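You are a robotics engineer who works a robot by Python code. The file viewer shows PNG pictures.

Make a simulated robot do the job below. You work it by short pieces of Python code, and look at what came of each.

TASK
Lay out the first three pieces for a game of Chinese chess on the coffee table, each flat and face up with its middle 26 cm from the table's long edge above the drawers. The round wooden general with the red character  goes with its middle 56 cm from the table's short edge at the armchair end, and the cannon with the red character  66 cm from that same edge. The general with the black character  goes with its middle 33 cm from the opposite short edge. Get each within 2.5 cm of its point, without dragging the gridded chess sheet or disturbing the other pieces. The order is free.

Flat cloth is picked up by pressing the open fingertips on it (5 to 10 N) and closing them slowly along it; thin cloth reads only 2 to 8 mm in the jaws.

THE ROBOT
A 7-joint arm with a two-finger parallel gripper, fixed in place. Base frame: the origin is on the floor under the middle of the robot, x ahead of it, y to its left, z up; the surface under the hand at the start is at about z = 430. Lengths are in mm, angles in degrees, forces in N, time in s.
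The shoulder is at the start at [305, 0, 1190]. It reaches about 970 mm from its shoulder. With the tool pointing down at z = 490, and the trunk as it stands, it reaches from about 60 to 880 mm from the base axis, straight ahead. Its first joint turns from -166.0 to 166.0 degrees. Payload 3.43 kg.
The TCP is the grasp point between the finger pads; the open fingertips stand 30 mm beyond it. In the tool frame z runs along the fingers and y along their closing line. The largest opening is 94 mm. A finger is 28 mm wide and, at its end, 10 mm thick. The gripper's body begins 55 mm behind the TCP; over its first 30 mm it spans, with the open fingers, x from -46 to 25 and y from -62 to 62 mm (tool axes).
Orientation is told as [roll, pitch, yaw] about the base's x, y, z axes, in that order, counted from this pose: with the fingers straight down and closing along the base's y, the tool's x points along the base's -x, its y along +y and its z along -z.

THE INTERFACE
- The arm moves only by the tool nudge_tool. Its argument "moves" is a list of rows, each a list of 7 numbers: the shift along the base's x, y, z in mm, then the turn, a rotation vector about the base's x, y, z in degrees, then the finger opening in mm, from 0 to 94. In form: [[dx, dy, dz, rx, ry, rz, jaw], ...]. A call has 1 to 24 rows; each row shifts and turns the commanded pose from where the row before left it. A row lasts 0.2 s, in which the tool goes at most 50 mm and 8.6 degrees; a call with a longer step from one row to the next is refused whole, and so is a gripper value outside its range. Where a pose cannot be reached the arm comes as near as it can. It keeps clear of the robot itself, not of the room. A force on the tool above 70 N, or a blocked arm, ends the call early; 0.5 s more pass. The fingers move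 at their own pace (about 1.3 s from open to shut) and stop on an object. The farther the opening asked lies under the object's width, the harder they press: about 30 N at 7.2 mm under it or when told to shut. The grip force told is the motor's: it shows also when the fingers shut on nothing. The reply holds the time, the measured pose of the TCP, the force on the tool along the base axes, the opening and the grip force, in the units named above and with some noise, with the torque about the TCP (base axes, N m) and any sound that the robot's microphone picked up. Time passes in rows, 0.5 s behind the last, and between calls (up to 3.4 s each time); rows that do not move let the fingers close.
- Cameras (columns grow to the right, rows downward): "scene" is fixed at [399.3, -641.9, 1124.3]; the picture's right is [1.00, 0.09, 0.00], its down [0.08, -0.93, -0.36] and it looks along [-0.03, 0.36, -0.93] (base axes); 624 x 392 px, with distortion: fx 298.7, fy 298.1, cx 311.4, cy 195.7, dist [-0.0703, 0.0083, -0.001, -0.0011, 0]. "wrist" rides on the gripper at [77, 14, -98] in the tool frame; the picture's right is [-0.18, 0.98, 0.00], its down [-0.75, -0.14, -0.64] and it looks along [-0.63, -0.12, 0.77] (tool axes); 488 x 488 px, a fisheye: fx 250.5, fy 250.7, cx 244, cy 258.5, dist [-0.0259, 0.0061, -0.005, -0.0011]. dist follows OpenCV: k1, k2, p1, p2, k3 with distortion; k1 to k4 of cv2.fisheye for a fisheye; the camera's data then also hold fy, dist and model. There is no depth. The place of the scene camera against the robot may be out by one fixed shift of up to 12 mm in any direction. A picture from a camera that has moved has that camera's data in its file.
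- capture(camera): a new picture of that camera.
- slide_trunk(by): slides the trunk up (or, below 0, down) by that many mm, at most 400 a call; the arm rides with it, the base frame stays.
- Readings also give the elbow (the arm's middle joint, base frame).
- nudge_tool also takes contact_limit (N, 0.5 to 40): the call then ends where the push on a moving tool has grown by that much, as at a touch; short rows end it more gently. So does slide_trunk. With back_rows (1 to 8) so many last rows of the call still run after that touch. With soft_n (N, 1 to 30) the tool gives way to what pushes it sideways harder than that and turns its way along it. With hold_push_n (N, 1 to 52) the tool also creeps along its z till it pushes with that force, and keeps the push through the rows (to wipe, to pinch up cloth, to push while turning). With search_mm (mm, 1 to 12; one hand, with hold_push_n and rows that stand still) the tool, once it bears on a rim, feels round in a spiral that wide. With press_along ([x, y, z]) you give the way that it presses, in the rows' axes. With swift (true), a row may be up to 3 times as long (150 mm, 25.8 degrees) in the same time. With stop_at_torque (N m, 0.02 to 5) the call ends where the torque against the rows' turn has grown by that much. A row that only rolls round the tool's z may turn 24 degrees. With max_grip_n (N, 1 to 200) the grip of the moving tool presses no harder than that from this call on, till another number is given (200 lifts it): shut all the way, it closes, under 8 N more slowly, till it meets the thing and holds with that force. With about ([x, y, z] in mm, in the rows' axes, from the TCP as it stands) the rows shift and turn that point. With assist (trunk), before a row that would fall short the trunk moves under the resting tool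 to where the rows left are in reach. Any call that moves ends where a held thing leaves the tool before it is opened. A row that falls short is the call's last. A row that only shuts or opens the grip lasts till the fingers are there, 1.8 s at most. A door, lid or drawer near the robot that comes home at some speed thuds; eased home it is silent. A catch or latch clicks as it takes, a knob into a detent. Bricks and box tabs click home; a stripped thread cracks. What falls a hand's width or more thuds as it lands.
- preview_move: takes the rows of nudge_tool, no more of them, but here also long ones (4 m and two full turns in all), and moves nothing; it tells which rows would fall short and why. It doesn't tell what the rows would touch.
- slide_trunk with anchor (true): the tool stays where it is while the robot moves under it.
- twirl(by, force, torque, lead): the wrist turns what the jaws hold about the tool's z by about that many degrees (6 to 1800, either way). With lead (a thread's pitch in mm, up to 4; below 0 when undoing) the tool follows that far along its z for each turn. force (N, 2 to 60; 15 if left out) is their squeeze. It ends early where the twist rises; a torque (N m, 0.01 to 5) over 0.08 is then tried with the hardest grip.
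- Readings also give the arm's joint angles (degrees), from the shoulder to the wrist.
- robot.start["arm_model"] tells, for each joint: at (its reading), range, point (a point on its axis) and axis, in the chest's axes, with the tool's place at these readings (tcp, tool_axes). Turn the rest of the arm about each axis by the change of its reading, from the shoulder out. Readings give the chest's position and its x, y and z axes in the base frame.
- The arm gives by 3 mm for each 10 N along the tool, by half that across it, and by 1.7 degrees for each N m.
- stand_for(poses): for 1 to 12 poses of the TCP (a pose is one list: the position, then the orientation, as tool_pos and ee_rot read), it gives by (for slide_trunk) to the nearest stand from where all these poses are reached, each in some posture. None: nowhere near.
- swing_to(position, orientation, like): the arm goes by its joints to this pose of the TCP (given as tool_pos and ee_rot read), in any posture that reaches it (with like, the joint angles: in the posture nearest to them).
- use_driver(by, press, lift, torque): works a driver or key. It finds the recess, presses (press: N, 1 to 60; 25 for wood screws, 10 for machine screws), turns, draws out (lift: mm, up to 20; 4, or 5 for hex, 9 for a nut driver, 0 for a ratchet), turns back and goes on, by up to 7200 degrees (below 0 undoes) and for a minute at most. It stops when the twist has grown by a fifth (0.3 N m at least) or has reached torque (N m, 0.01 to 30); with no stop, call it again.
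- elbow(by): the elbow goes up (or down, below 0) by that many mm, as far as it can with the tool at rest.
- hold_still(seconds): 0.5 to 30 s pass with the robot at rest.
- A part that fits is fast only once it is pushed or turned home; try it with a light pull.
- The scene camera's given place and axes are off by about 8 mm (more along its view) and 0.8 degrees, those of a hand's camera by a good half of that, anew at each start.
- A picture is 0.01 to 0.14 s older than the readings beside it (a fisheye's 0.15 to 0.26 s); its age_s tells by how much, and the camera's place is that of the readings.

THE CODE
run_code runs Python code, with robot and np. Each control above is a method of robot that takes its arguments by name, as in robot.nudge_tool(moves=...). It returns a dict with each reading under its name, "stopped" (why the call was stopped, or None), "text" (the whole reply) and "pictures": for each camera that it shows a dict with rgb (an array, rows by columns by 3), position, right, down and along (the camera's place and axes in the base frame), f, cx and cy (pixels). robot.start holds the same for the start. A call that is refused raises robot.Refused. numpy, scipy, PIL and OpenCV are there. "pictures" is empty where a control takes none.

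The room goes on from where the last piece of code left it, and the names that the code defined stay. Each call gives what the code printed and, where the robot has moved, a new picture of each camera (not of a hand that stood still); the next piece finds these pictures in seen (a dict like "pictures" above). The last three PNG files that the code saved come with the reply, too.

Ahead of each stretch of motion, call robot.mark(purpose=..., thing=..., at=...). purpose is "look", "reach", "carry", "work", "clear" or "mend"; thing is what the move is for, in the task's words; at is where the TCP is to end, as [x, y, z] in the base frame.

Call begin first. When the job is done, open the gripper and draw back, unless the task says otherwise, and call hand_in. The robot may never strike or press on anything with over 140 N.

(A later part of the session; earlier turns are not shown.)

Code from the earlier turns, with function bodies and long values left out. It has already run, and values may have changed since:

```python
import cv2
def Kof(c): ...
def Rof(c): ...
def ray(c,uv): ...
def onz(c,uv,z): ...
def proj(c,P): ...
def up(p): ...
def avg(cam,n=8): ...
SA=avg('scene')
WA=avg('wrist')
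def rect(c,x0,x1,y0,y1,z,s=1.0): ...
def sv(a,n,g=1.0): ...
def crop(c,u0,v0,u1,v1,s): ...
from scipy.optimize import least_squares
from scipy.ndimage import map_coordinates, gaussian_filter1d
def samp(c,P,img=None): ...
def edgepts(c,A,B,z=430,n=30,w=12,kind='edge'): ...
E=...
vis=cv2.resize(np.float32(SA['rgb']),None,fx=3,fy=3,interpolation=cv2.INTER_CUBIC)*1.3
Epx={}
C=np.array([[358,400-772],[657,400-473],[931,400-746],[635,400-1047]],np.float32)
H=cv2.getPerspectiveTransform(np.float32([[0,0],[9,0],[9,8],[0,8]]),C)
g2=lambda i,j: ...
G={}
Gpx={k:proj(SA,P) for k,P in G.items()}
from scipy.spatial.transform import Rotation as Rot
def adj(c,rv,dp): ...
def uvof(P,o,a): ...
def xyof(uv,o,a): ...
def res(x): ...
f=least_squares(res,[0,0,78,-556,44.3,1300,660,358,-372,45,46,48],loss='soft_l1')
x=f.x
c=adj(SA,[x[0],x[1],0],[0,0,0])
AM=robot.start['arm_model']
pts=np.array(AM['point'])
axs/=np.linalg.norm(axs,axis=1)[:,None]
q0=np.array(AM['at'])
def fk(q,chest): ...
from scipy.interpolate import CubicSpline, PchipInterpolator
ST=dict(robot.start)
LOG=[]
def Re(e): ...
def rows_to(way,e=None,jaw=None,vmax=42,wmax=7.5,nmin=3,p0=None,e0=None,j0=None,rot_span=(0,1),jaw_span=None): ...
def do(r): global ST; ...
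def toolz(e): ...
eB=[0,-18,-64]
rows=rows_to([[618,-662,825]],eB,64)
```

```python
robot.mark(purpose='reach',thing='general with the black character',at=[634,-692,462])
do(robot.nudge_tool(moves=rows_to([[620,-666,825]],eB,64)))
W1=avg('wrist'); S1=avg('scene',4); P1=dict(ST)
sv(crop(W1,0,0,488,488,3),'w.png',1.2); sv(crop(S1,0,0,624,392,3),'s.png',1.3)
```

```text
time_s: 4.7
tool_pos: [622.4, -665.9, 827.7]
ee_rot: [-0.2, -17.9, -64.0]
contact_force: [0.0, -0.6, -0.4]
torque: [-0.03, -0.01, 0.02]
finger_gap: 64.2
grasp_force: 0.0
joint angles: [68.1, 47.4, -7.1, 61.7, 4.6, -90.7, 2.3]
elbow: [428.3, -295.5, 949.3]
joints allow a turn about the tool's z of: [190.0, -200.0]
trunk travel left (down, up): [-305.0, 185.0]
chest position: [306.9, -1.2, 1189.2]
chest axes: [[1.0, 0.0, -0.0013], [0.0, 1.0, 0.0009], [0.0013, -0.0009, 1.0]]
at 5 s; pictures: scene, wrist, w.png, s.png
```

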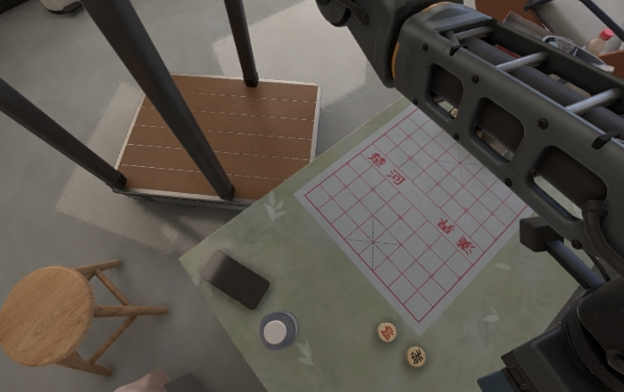

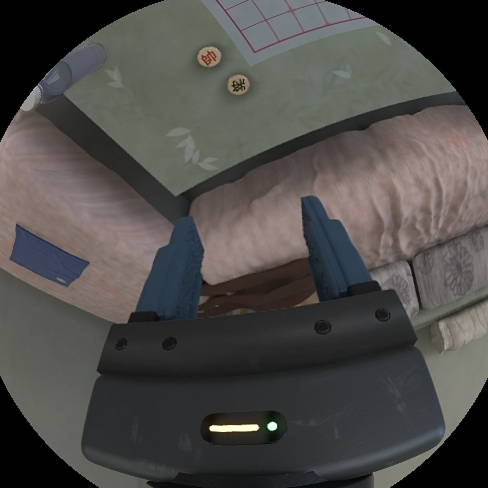

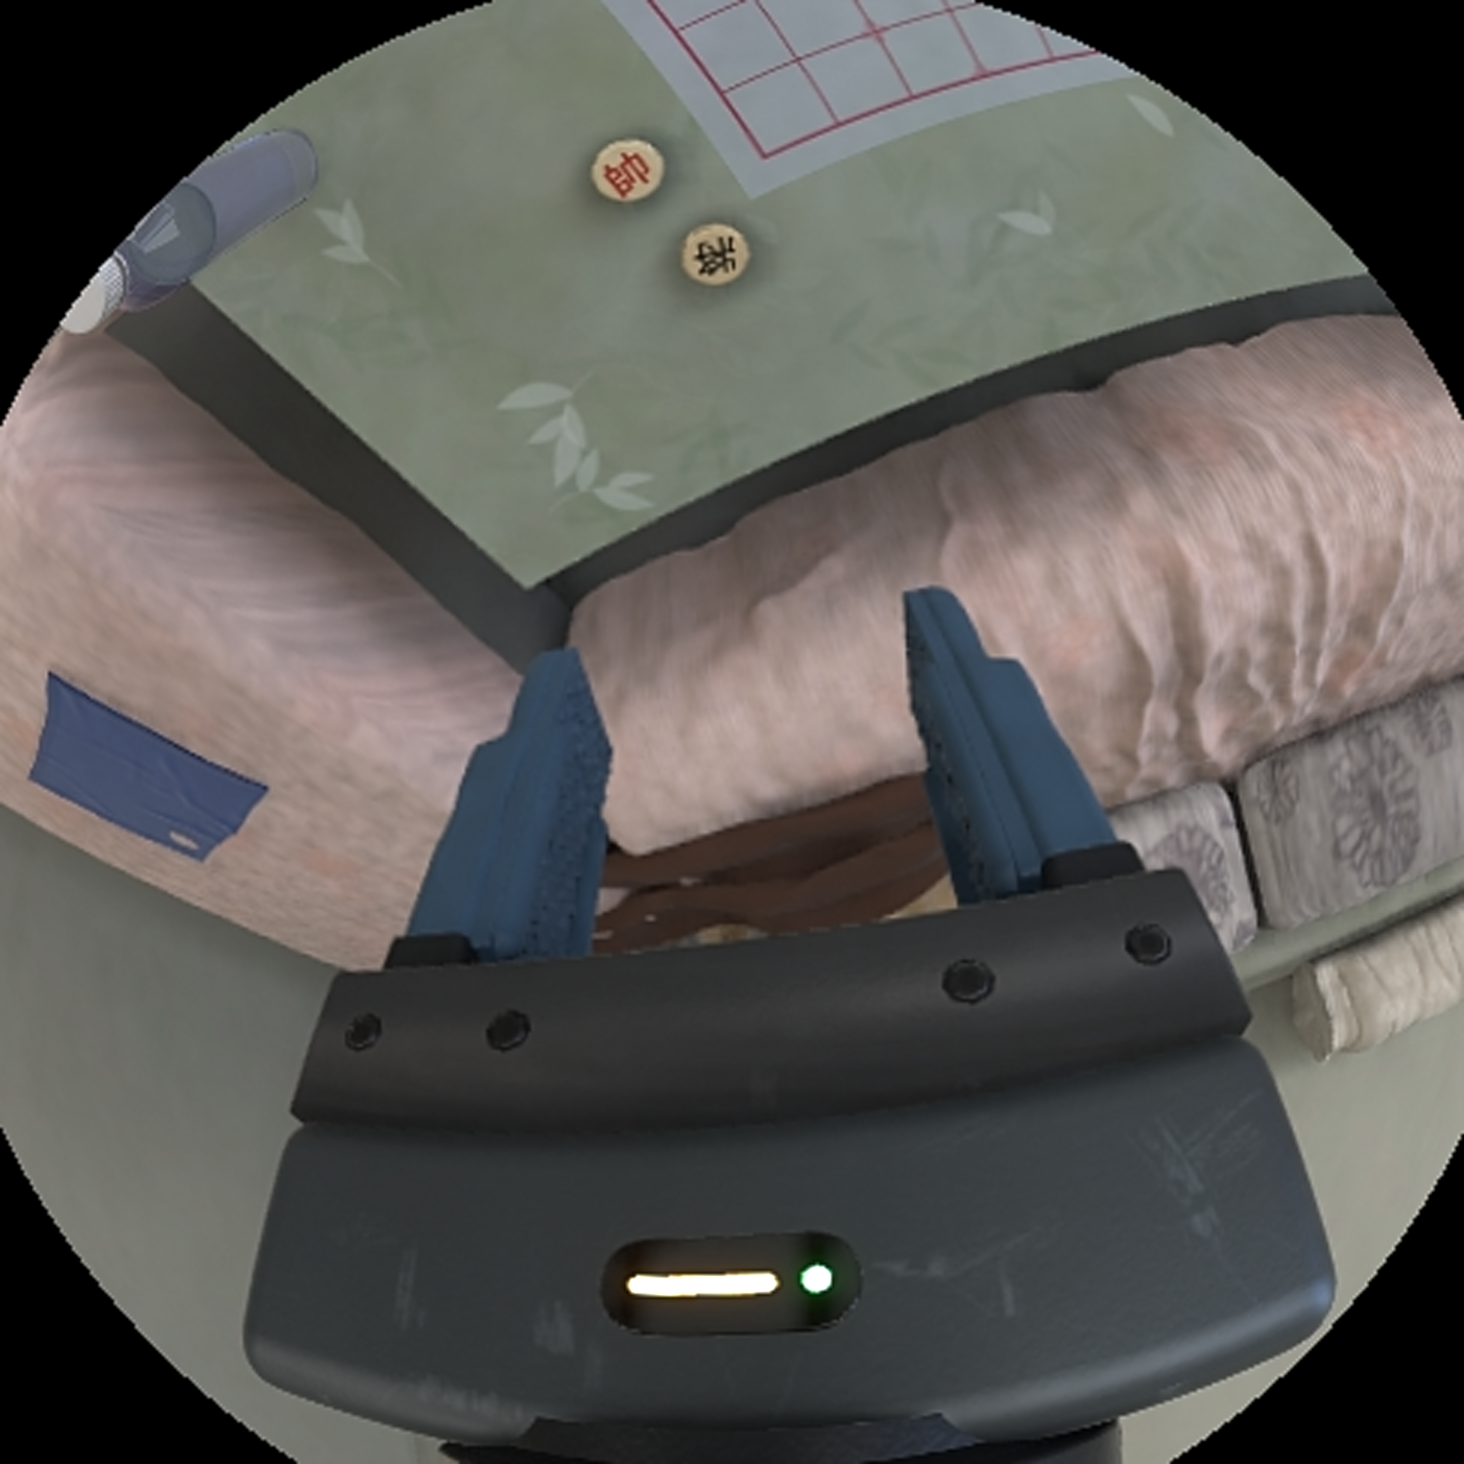

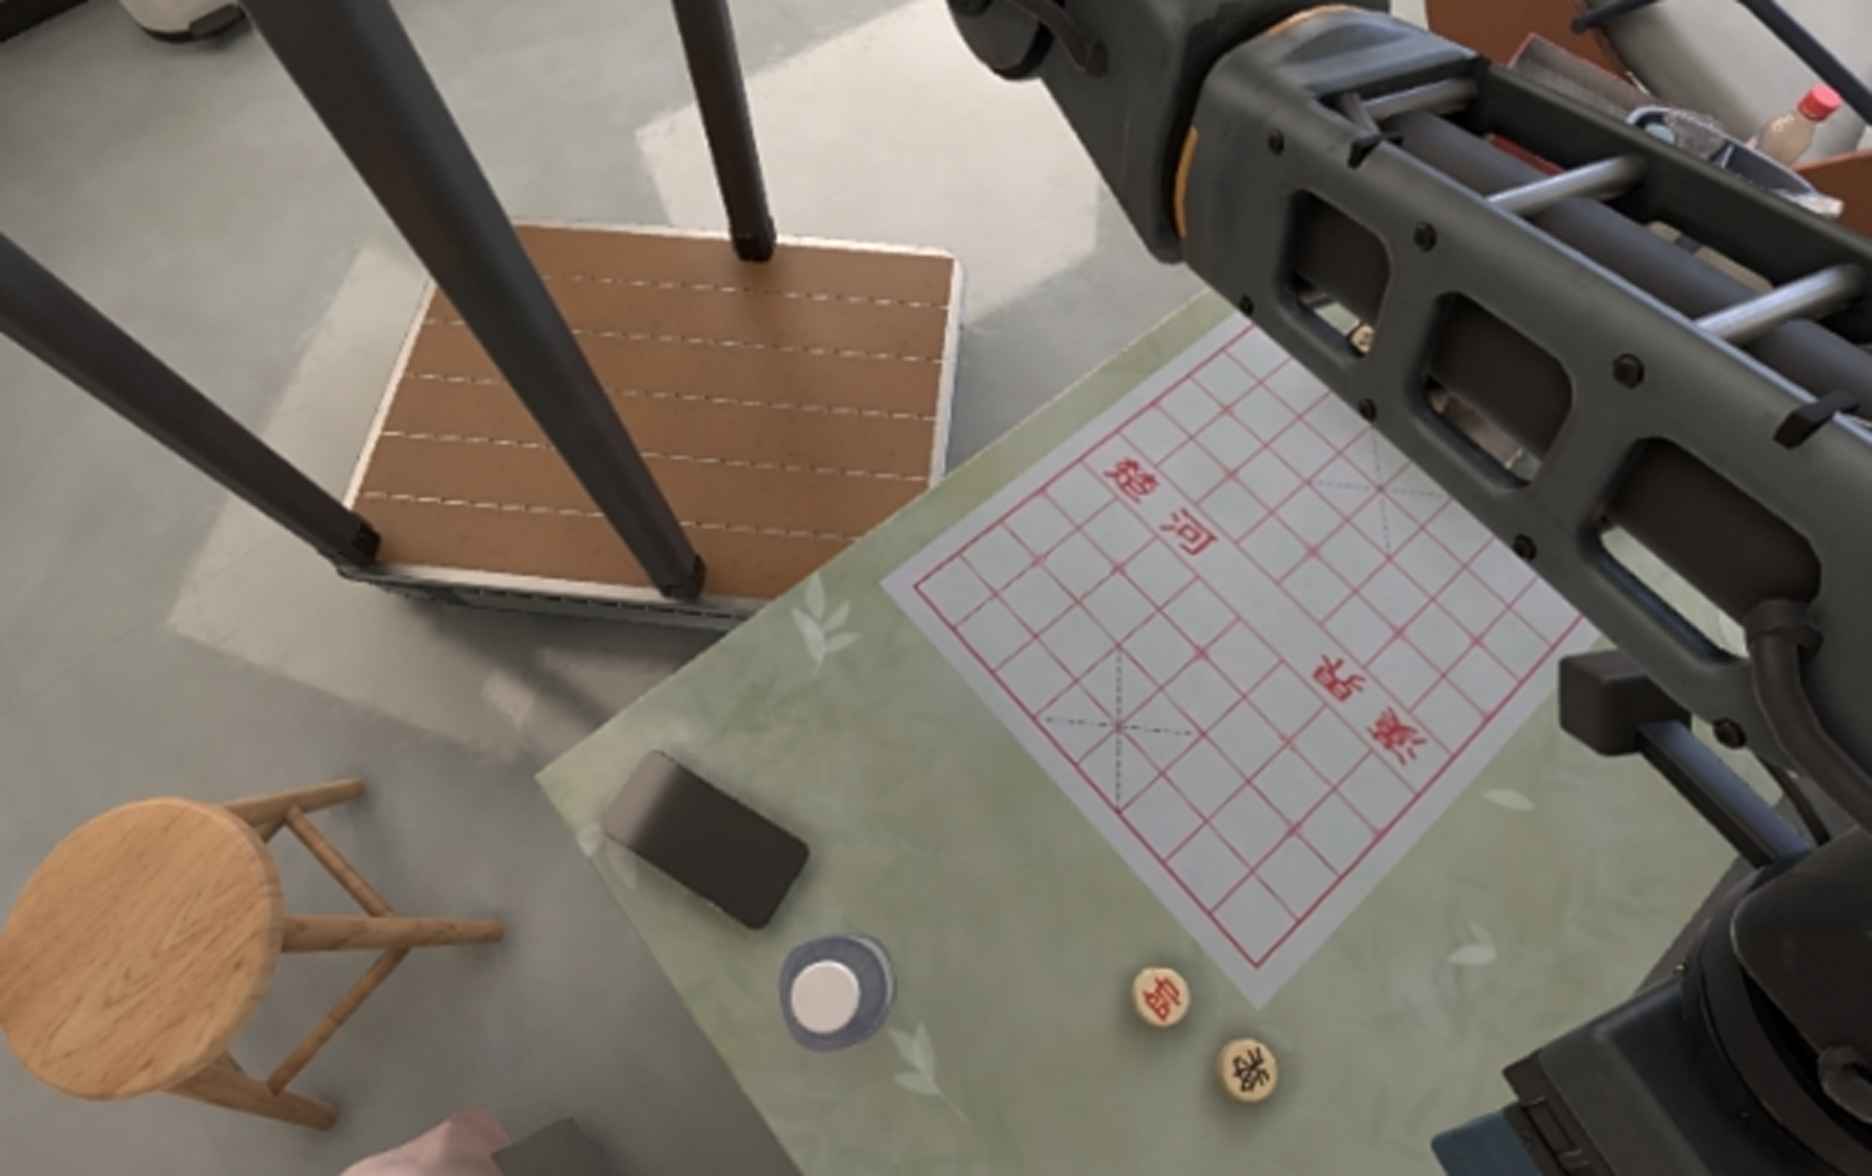

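```python
def tri(obs):
    A=np.zeros((3,3));b=np.zeros(3)
    for c,uv in obs:
        d=ray(c,uv)[0]; M=np.eye(3)-np.outer(d,d); A+=M; b+=M@c['position']
    return np.linalg.solve(A,b)
for n,p,z in [('redG',(628,171),448),('blackG',(716,255),448),('gridcorner',(765,157),430),('corner',(527,588),430),('bottle base',(285,160),430)]: print(n,onz(W1,up(p),z))
print('bottle top',tri([(W1,up((82,310))),(c,up((825,997)))]))
do(robot.slide_trunk(by=-300))
W2=avg('wrist'); S2=avg('scene',4); P2=dict(ST)
sv(crop(W2,0,0,488,488,3),'w.png',1.2); sv(crop(S2,0,0,624,392,3),'s.png',1.3)
```

```text
redG [[ 579.54 -654.06  448.  ]]
blackG [[ 641.68 -697.36  448.  ]]
gridcorner [[ 652.89 -630.02  430.  ]]
corner [[  561.88 -1015.6    430.  ]]
bottle base [[ 362.94 -657.88  430.  ]]
bottle top [ 353.31 -672.61  629.03]
time_s: 8.9
tool_pos: [621.8, -666.2, 528.6]
ee_rot: [-0.2, -18.1, -64.0]
contact_force: [0.1, 0.2, 0.4]
torque: [0.0, 0.01, 0.03]
finger_gap: 64.2
grasp_force: 0.1
joint angles: [68.8, 47.6, -8.5, 61.7, 5.5, -90.7, 2.9]
elbow: [427.2, -297.7, 646.6]
trunk travel left (down, up): [-5.0, 485.0]
chest position: [306.7, -1.1, 888.1]
chest axes: [[1.0, 0.0, -0.0013], [0.0, 1.0, 0.0009], [0.0013, -0.0009, 1.0]]
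at 9 s; pictures: scene, wrist, w.png, s.png
```

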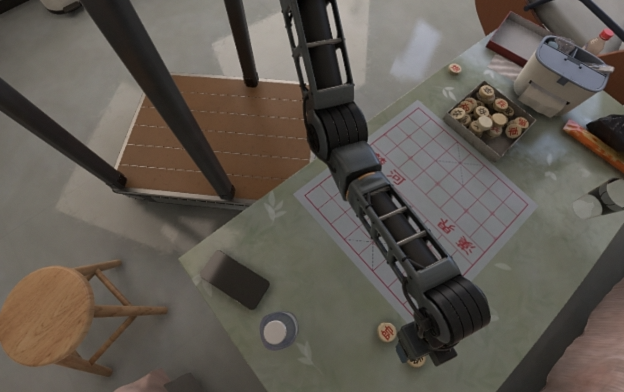

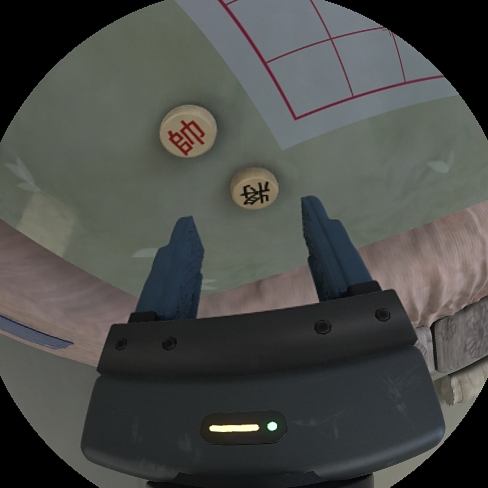

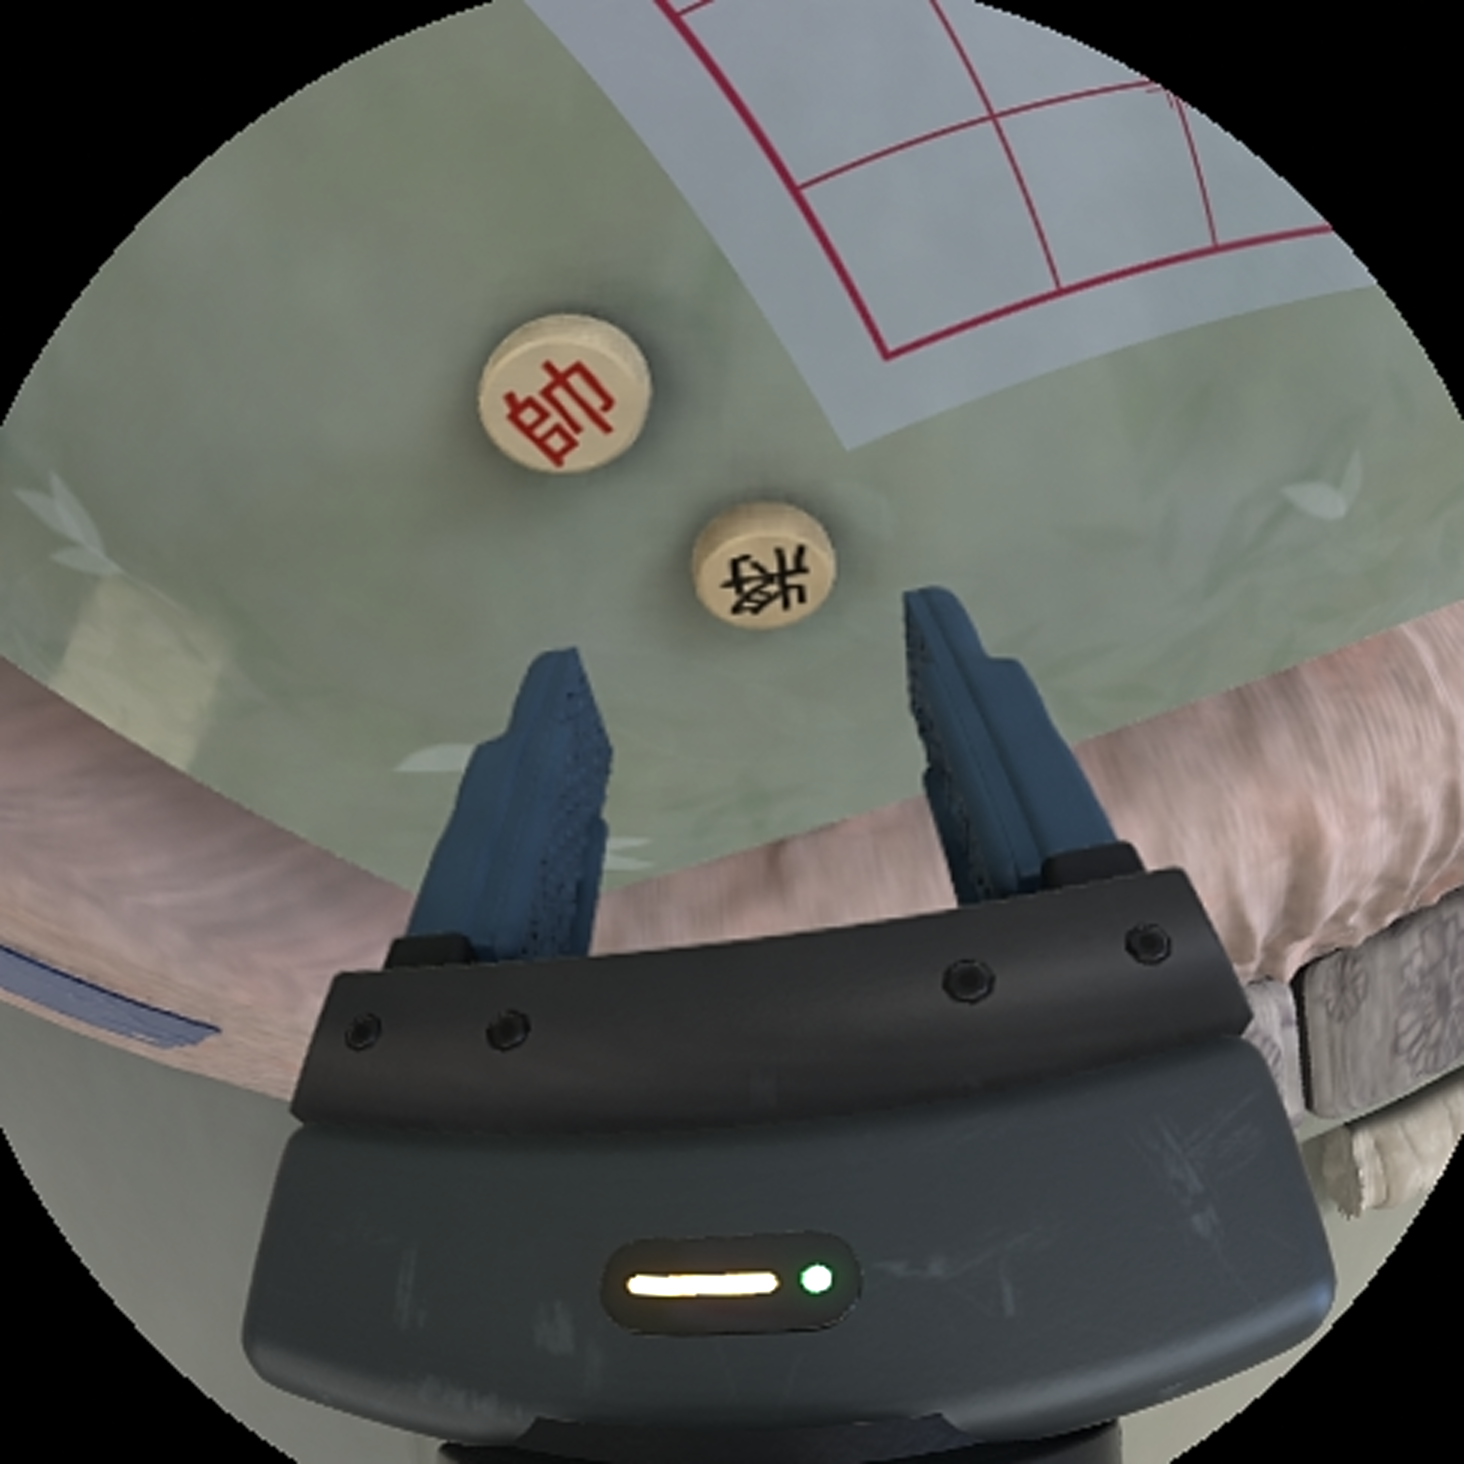

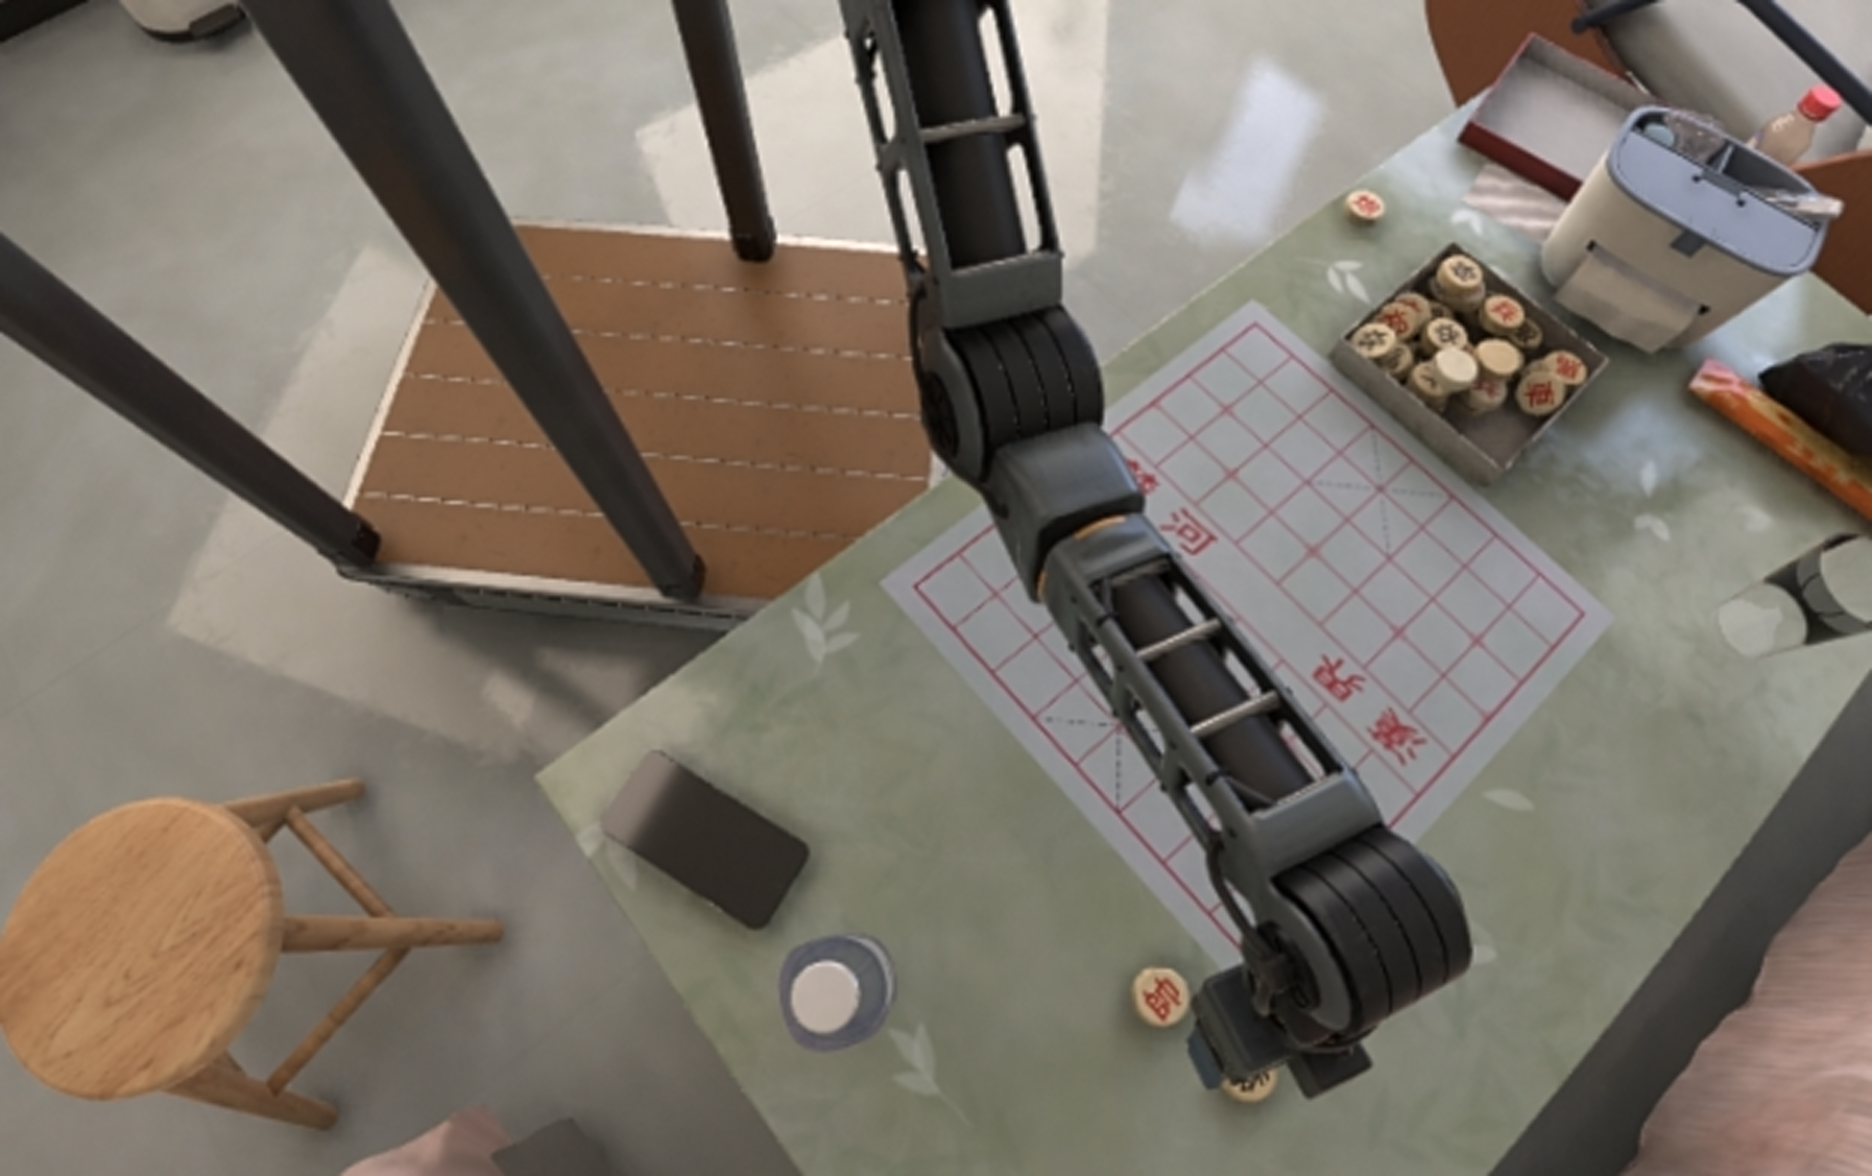

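```python
# X: 0:3 scene rot,3:6 scene pos,6:9 wrist rot,9:12 wrist pos,12 z,13:15 corner,15 ang,16 L,17 W,18:20 grid o,20 ang,21,22 pitch
X=np.r_[.62,-.81,0,7,11,0, 0,0,0,0,0,0, 430, 95,-538,44.66,1320,663, 374,-352,45.28,47.75,49.02]
def cal(c,X_=None,ex=None):
    x=X if X_ is None else X_
    if c['model']!='fisheye': return adj(c,x[0:3],x[3:6])
    R=Rof(c); ex=np.zeros(6) if ex is None else ex
    return adj(c,R@x[6:9]+ex[:3],R@x[9:12]+ex[3:])
def wmask(c,extra=()):
    m=np.zeros((488,488),np.uint8); cv2.circle(m,(244,258),262,1,-1)
    cv2.fillPoly(m,[np.int32([[92,312],[128,303],[415,268],[432,340],[455,430],[455,488],[70,488],[75,420]])],0)
    im=np.float32(c['rgb']); blue=((im[...,2]>im[...,0]*1.45)&(im[...,0]<70)).astype(np.uint8)
    m[cv2.dilate(cv2.morphologyEx(blue,cv2.MORPH_CLOSE,np.ones((15,15))),np.ones((13,13)))>0]=0
    for p in extra: cv2.fillPoly(m,[np.int32(p)],0)
    m[:4]=0;m[-4:]=0;m[:,:4]=0;m[:,-4:]=0
    return m
def extract(c,edges=('long','short','back'),extra=(),w=7):
    cc=cal(c); m=wmask(c,extra); out={}
    def keep(P):
        if len(P)==0: return np.zeros((0,2))
        q=proj(cc,P); i=np.int32(np.round(q)); ok=(i>=0).all(1)&(i<488).all(1); q=q[ok]; i=i[ok]
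        return q[m[i[:,1],i[:,0]]>0]
    T=lambda u,v: xyof([u,v],X[13:15],X[15])[0]; Gd=lambda i,j: xyof([i*X[21],j*X[22]],X[18:20],X[20])[0]
    L,Wd=X[16],X[17]
    for k,(a,b,n) in dict(long=(T(10,0),T(L-10,0),45),short=(T(0,10),T(0,Wd-10),22),back=(T(10,Wd),T(L-10,Wd),45),far=(T(L,10),T(L,Wd-10),22)).items():
        if k in edges: out[k]=keep(edgepts(cc,a,b,X[12],n,w+2))
    for i in range(10): out[('r',i)]=keep(edgepts(cc,Gd(i,.5),Gd(i,7.5),X[12],8,w,'line'))
    for j in range(9): out[('c',j)]=np.vstack([keep(edgepts(cc,Gd(.5,j),Gd(3.5,j),X[12],4,w,'line')),keep(edgepts(cc,Gd(5.5,j),Gd(8.5,j),X[12],4,w,'line'))])
    return {k:v for k,v in out.items() if len(v)}
VIEWS=[(SA,{**Epx,**Gpx}),(WA,extract(WA,('long','short'))),(W1,extract(W1,('short','back'),[[[0,30],[115,30],[115,80],[50,130],[0,130]]])),(W2,extract(W2,('short','back')))]
def bres(x,split=False):
    out=[]
    for n,(c0,ob) in enumerate(VIEWS):
        cc=cal(c0,x,x[23+6*(n-1):23+6*n] if n else None); r=[]
        keys=list(ob); allp=np.vstack([ob[k] for k in keys]); D=ray(cc,allp); i0=0
        for k in keys:
            d=D[i0:i0+len(ob[k])]; i0+=len(ob[k])
            if isinstance(k,str):
                ax,val=dict(long=(1,0),short=(0,0),back=(1,x[17]),far=(0,x[16]))[k]; o,a=x[13:15],x[15]; sg=.6
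            else:
                ax,val=(0,k[1]*x[21]) if k[0]=='r' else (1,k[1]*x[22]); o,a=x[18:20],x[20]; sg=.3
            AB=np.c_[xyof([[val,0],[val,100]] if ax==0 else [[0,val],[100,val]],o,a),[x[12]]*2]-cc['position']
            nrm=np.cross(AB[0],AB[1]); nrm/=np.linalg.norm(nrm)
            r.append(d@nrm*c0['f']/sg)
        out.append(np.concatenate(r))
    if split: return out
    ex=x[23:].reshape(-1,6)
    return np.concatenate(out+[x[0:3]/.8,x[3:6]/10,x[6:9]/.4,x[9:12]/3,[(x[12]-ZP[0])/ZP[1]],(ex[:,:3]/.12).ravel(),(ex[:,3:]/.8).ravel()])
ZP=[430,6]
def bundle():
    global X,EX
    f=least_squares(bres,np.r_[X,np.zeros(6*(len(VIEWS)-1))],loss='soft_l1',f_scale=1.5,x_scale='jac')
    X=f.x[:23]; EX=f.x[23:].reshape(-1,6); sd=np.sqrt(np.diag(np.linalg.inv(f.jac.T@f.jac)))[:23]
    print('X',X,'\nsd',sd,'\n',EX,[(len(r),round(float(np.median(abs(r))),2)) for r in bres(f.x,True)])
bundle()
a=rect(cal(W1),540,690,-745,-615,448,5); b=rect(cal(W2),540,690,-745,-615,448,5)
sv(np.hstack([a,b]),'a.png',1.3)
```

```text
X [   0.62   -0.8    -0.05    7.13   10.11    6.73   -0.02    0.08    0.54
   -1.07   -0.75   -1.15  426.68   90.41 -536.71   44.54 1339.14  672.66
  373.57 -348.98   45.25   48.44   49.71] 
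sd [0.11 0.1  0.25 2.11 2.06 3.02 0.12 0.2  0.18 2.12 2.37 2.5  3.01 2.24
 2.03 0.25 6.32 2.6  2.72 2.44 0.25 0.21 0.2 ] 
 [[-0.02  0.02  0.05 -0.03 -0.04  0.26]
 [ 0.02 -0.08 -0.04  0.34 -0.23 -0.3 ]
 [-0.01  0.   -0.02 -0.35  0.22  0.05]] [(242, 0.21), (60, 0.44), (49, 0.09), (29, 0.26)]
at 9 s; pictures: a.png
```

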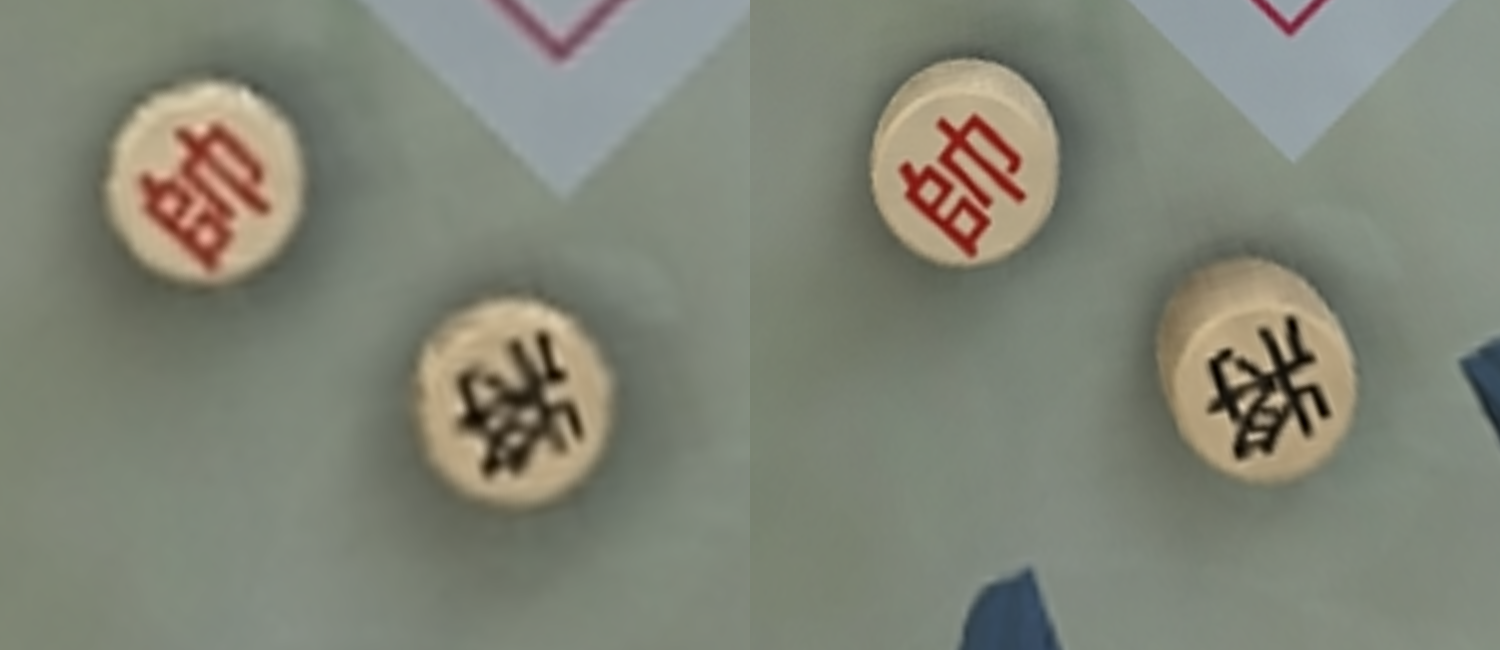

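```python
c1=cal(W1,ex=EX[1]); c2=cal(W2,ex=EX[2])
def bk(c,p,off=0): return proj(c,[540+(p[0]-off)/5,-615-p[1]/5,448])[0]
for a,b in [((214,270),(973,256)),((178,129),(939,120)),((268,212),(1024,199)),((546,335),(1292,318)),((487,474),(1236,457)),((578,440),(1327,417))]:
    print(tri([(c1,bk(c1,a)),(c2,bk(c2,b,750))]))
ims=[]
for z in (443,428):
    b=np.clip(rect(c2,540,690,-745,-615,z,5)*1.3,0,255).astype(np.uint8)
    for p in [(582.3,-652),(643.8,-695.5)]: cv2.circle(b,(int((p[0]-540)*5),int((-615-p[1])*5)),98,(0,255,0),1)
    ims.append(b)
sv(np.hstack(ims),'a.png')
def tool2base(P,st=None):
    st=ST if st is None else st
    return np.array(st['tool_pos'])+Re(st['ee_rot']).apply(np.atleast_2d(P)*[-1,1,-1])
print((proj(c2,tool2base([[x,y,30] for y in (-32,32) for x in (14,10,0,-10,-14)]))+.5)*3)
```

```text
[ 583.61 -670.45  441.8 ]
[ 576.43 -641.93  441.96]
[ 594.4  -658.6   441.89]
[ 650.42 -683.32  442.15]
[ 638.39 -711.21  443.15]
[ 657.41 -704.48  441.76]
[[565.22 649.92]
 [571.26 666.6 ]
 [585.91 706.54]
 [599.88 743.94]
 [605.28 758.19]
 [889.09 593.26]
 [890.85 611.53]
 [894.74 655.23]
 [898.01 696.06]
 [899.16 711.6 ]]
at 9 s; pictures: a.png
```

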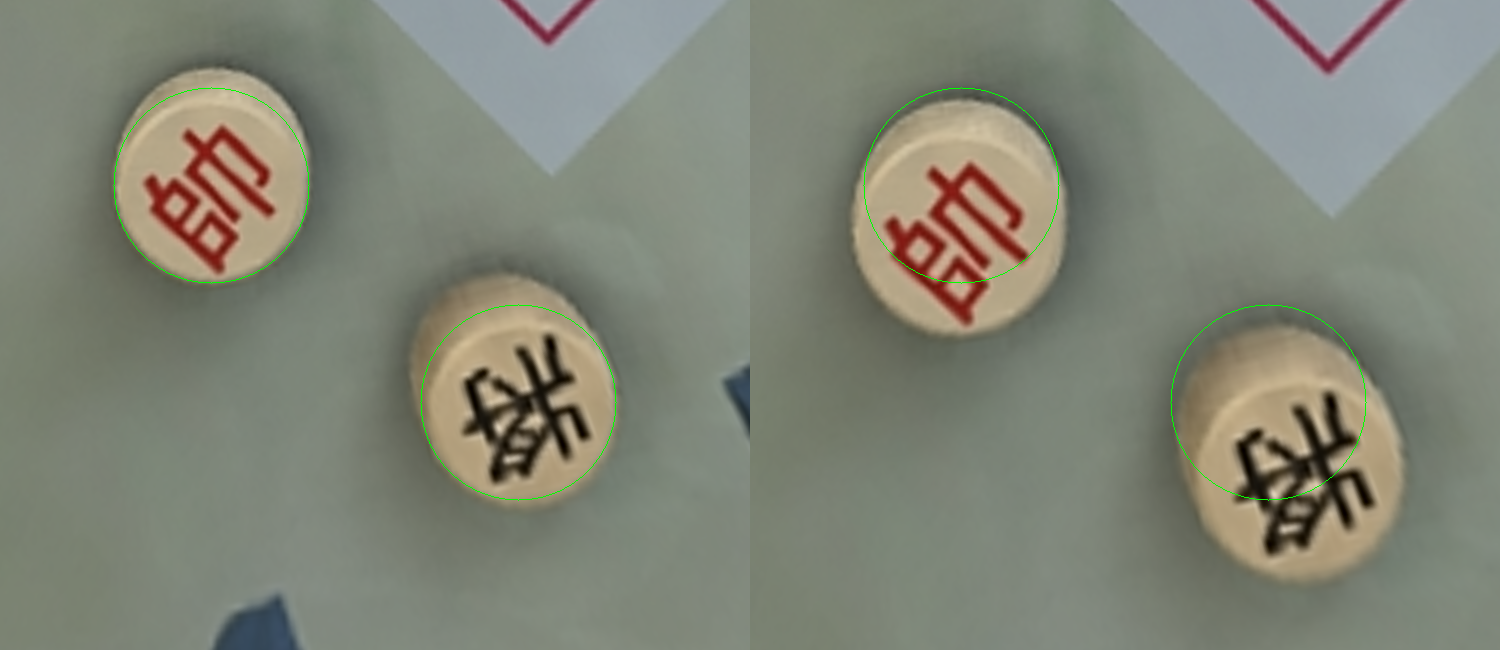

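```python
FP=tool2base([[13,-32.1,30],[13,32.1,30],[-13,-32.1,30]],P2); FO=up([(577,648),(904,592),(611,748)])
_b=bres
def bres(x,split=False):
    if split: return _b(x,True)
    return np.r_[_b(x),((proj(cal(W2,x),FP)-FO)/[1.0,2.0]).ravel()]
pxR=proj(c2,[582.5,-654.5,442]); pxB=proj(c2,[645.3,-699,442])
bundle()
c2=cal(W2,ex=EX[2]); pR=onz(c2,pxR,X[12]+15.3)[0]; pB=onz(c2,pxB,X[12]+15.3)[0]; print(pR,pB)
gB=np.r_[pB[:2]-5*np.array([np.cos(np.radians(-64)),np.sin(np.radians(-64))]),X[12]+33]; print(gB)
print(robot.preview_move(moves=rows_to([gB-[0,0,5]],eB,64))['text'])
```

```text
X [   0.61   -0.8    -0.04    5.84    8.47    4.73   -0.01    0.09    0.53
   -3.75    0.     -0.06  427.81   90.63 -539.02   44.56 1333.24  669.71
  372.45 -352.03   45.27   48.22   49.49] 
sd [0.11 0.1  0.19 1.53 1.6  1.7  0.12 0.16 0.15 0.56 0.77 1.47 1.55 1.35
 1.33 0.18 5.14 1.83 1.48 1.28 0.19 0.15 0.14] 
 [[-0.01  0.05  0.05 -0.27  0.05  0.26]
 [ 0.02 -0.09 -0.03  0.42 -0.36 -0.82]
 [-0.03 -0.01 -0.01 -0.17  0.25  0.46]] [(242, 0.21), (60, 0.45), (49, 0.13), (29, 0.26)]
[ 580.55 -656.06  443.11] [ 643.05 -700.34  443.11]
[ 640.86 -695.85  460.81]
every row is in reach
at 9 s; pictures: scene, wrist
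```

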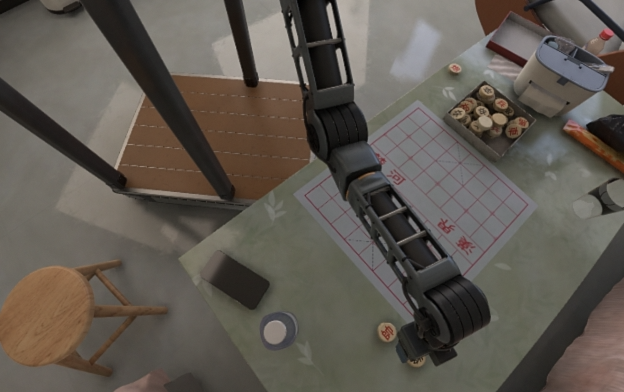

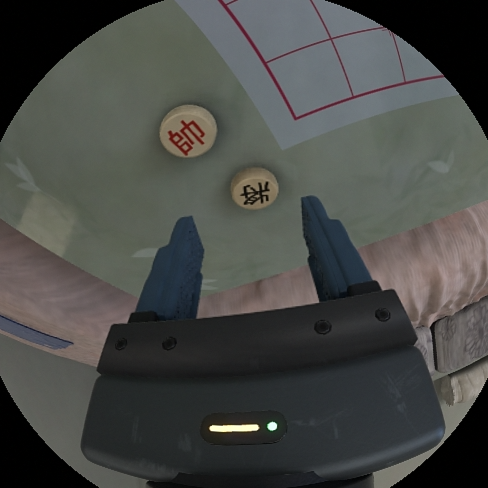

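```python
robot.mark(purpose='reach',thing='general with the black character',at=[640.9,-695.9,464])
do(robot.nudge_tool(moves=rows_to([[638,-691.5,486],[640.9,-695.9,464]],eB,64,vmax=16)))
W3=avg('wrist'); P3=dict(ST)
a=np.clip(crop(W3,0,0,488,488,3)*1.3,0,255).astype(np.uint8)
th=np.linspace(0,2*np.pi,30)
def ring(a,c,p,r=18,col=(0,255,0),s=3):
    for q in proj(c,np.array(p)+np.c_[r*np.cos(th),r*np.sin(th),0*th]): cv2.circle(a,tuple(np.int32((q+.5)*s)),1,col,-1)
ring(a,cal(W3),pB); ring(a,cal(W3),pR); sv(a,'w.png')
```

```text
time_s: 10.7
tool_pos: [640.5, -694.8, 462.9]
ee_rot: [-0.2, -17.9, -64.0]
contact_force: [-1.0, 2.0, 2.5]
torque: [0.1, -0.07, 0.11]
finger_gap: 64.0
grasp_force: 0.1
joint angles: [66.7, 54.4, -7.8, 37.8, 5.6, -73.9, 2.1]
elbow: [448.8, -318.8, 685.7]
joints allow a turn about the tool's z of: [180.0, -180.0]
trunk travel left (down, up): [-5.0, 485.0]
chest position: [306.6, -1.1, 888.2]
chest axes: [[1.0, 0.0, -0.0013], [0.0, 1.0, 0.0009], [0.0013, -0.0009, 1.0]]
at 11 s; pictures: scene, wrist, w.png
```

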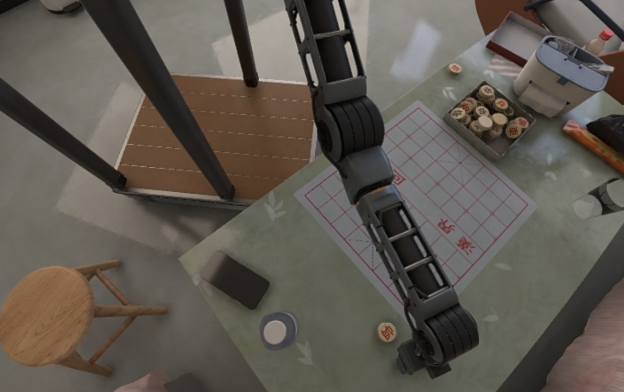

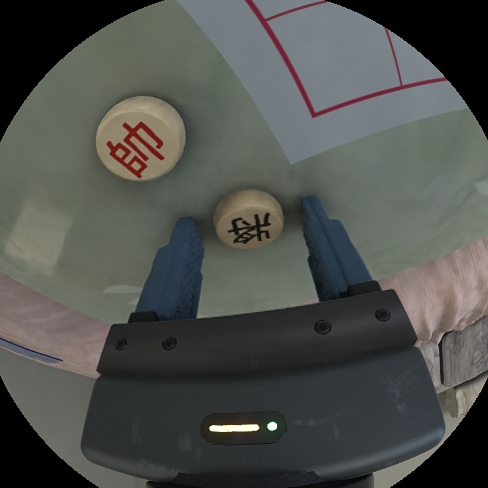

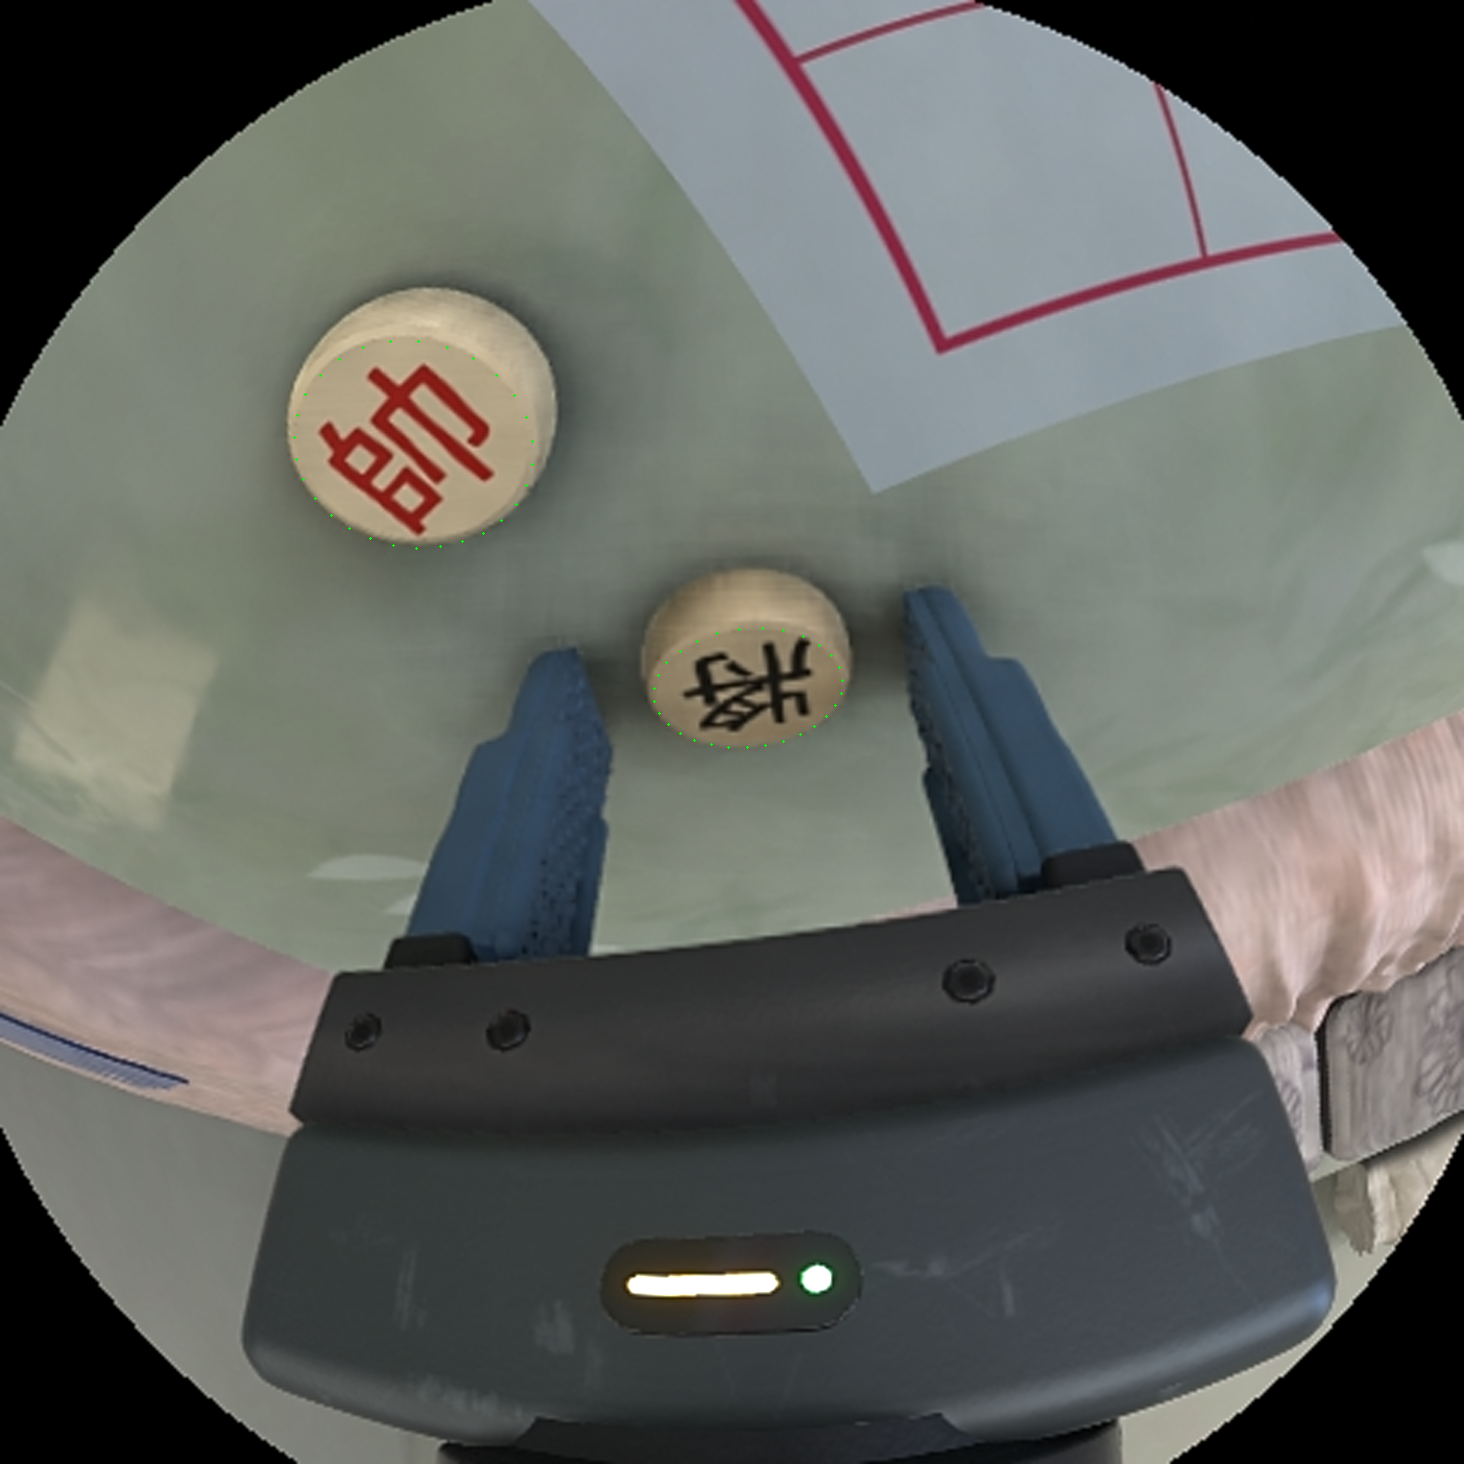

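```python
do(robot.nudge_tool(moves=[[0,0,1.5,0,0,0,50],[0,0,0,0,0,0,0],[0,0,0,0,0,0,0],[0,0,0,0,0,0,0]],max_grip_n=15))
W4=avg('wrist'); P4=dict(ST)
a=np.clip(crop(W4,0,0,488,488,3)*1.3,0,255).astype(np.uint8); ring(a,cal(W4),pB); sv(a[400:1000,400:1100],'w.png')
T=lambda u,v: xyof([u,v],X[13:15],X[15])[0]; Gd=lambda i,j: xyof([i*X[21],j*X[22]],X[18:20],X[20])[0]
VIEWS.append((W3,extract(W3,('back','short')))); ZP=[429.8,1.0]; bundle()
print(T(330,260),Gd(0,4),T(X[16]-560,260),Gd(9,4),T(X[16]-660,260),Gd(7,4))
```

```text
time_s: 12.8
tool_pos: [640.8, -695.2, 464.3]
ee_rot: [0.0, -17.7, -64.0]
contact_force: [0.7, -0.5, -0.1]
mean force: [0.05, -0.04, 0.29]
torque: [-0.01, -0.01, 0.05]
finger_gap: 39.4
grasp_force: 13.2
joint angles: [66.8, 54.7, -7.7, 37.4, 5.8, -74.0, 1.9]
elbow: [452.1, -319.8, 688.4]
joints allow a turn about the tool's z of: [180.0, -190.0]
trunk travel left (down, up): [-5.0, 485.0]
chest position: [306.7, -1.2, 888.1]
chest axes: [[1.0, 0.0, -0.0013], [0.0, 1.0, 0.001], [0.0013, -0.001, 1.0]]
X [   0.61   -0.8     0.04    5.86    8.97    5.26   -0.      0.15    0.48
   -3.89    0.39   -0.83  429.17   90.82 -539.     44.64 1331.58  668.88
  372.06 -351.85   45.34   48.16   49.43] 
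sd [0.11 0.1  0.17 1.51 1.55 1.56 0.1  0.15 0.13 0.54 0.67 1.29 0.89 1.26
 1.29 0.17 4.62 1.5  1.39 1.25 0.17 0.13 0.11] 
 [[-0.01  0.03  0.05 -0.12  0.01  0.24]
 [ 0.04 -0.09 -0.03  0.44 -0.2  -0.74]
 [-0.03 -0.01 -0.01 -0.2   0.58  0.86]
 [-0.02  0.01 -0.01 -0.13 -0.41  0.03]] [(242, 0.21), (60, 0.45), (49, 0.11), (29, 0.24), (12, 0.16)]
[ 508.31 -492.13] [ 512.7  -490.81] [ 822.52 -181.85] [ 817.35 -182.47] [ 751.36 -252.12] [ 749.65 -250.99]
at 13 s; pictures: scene, wrist, w.png
```

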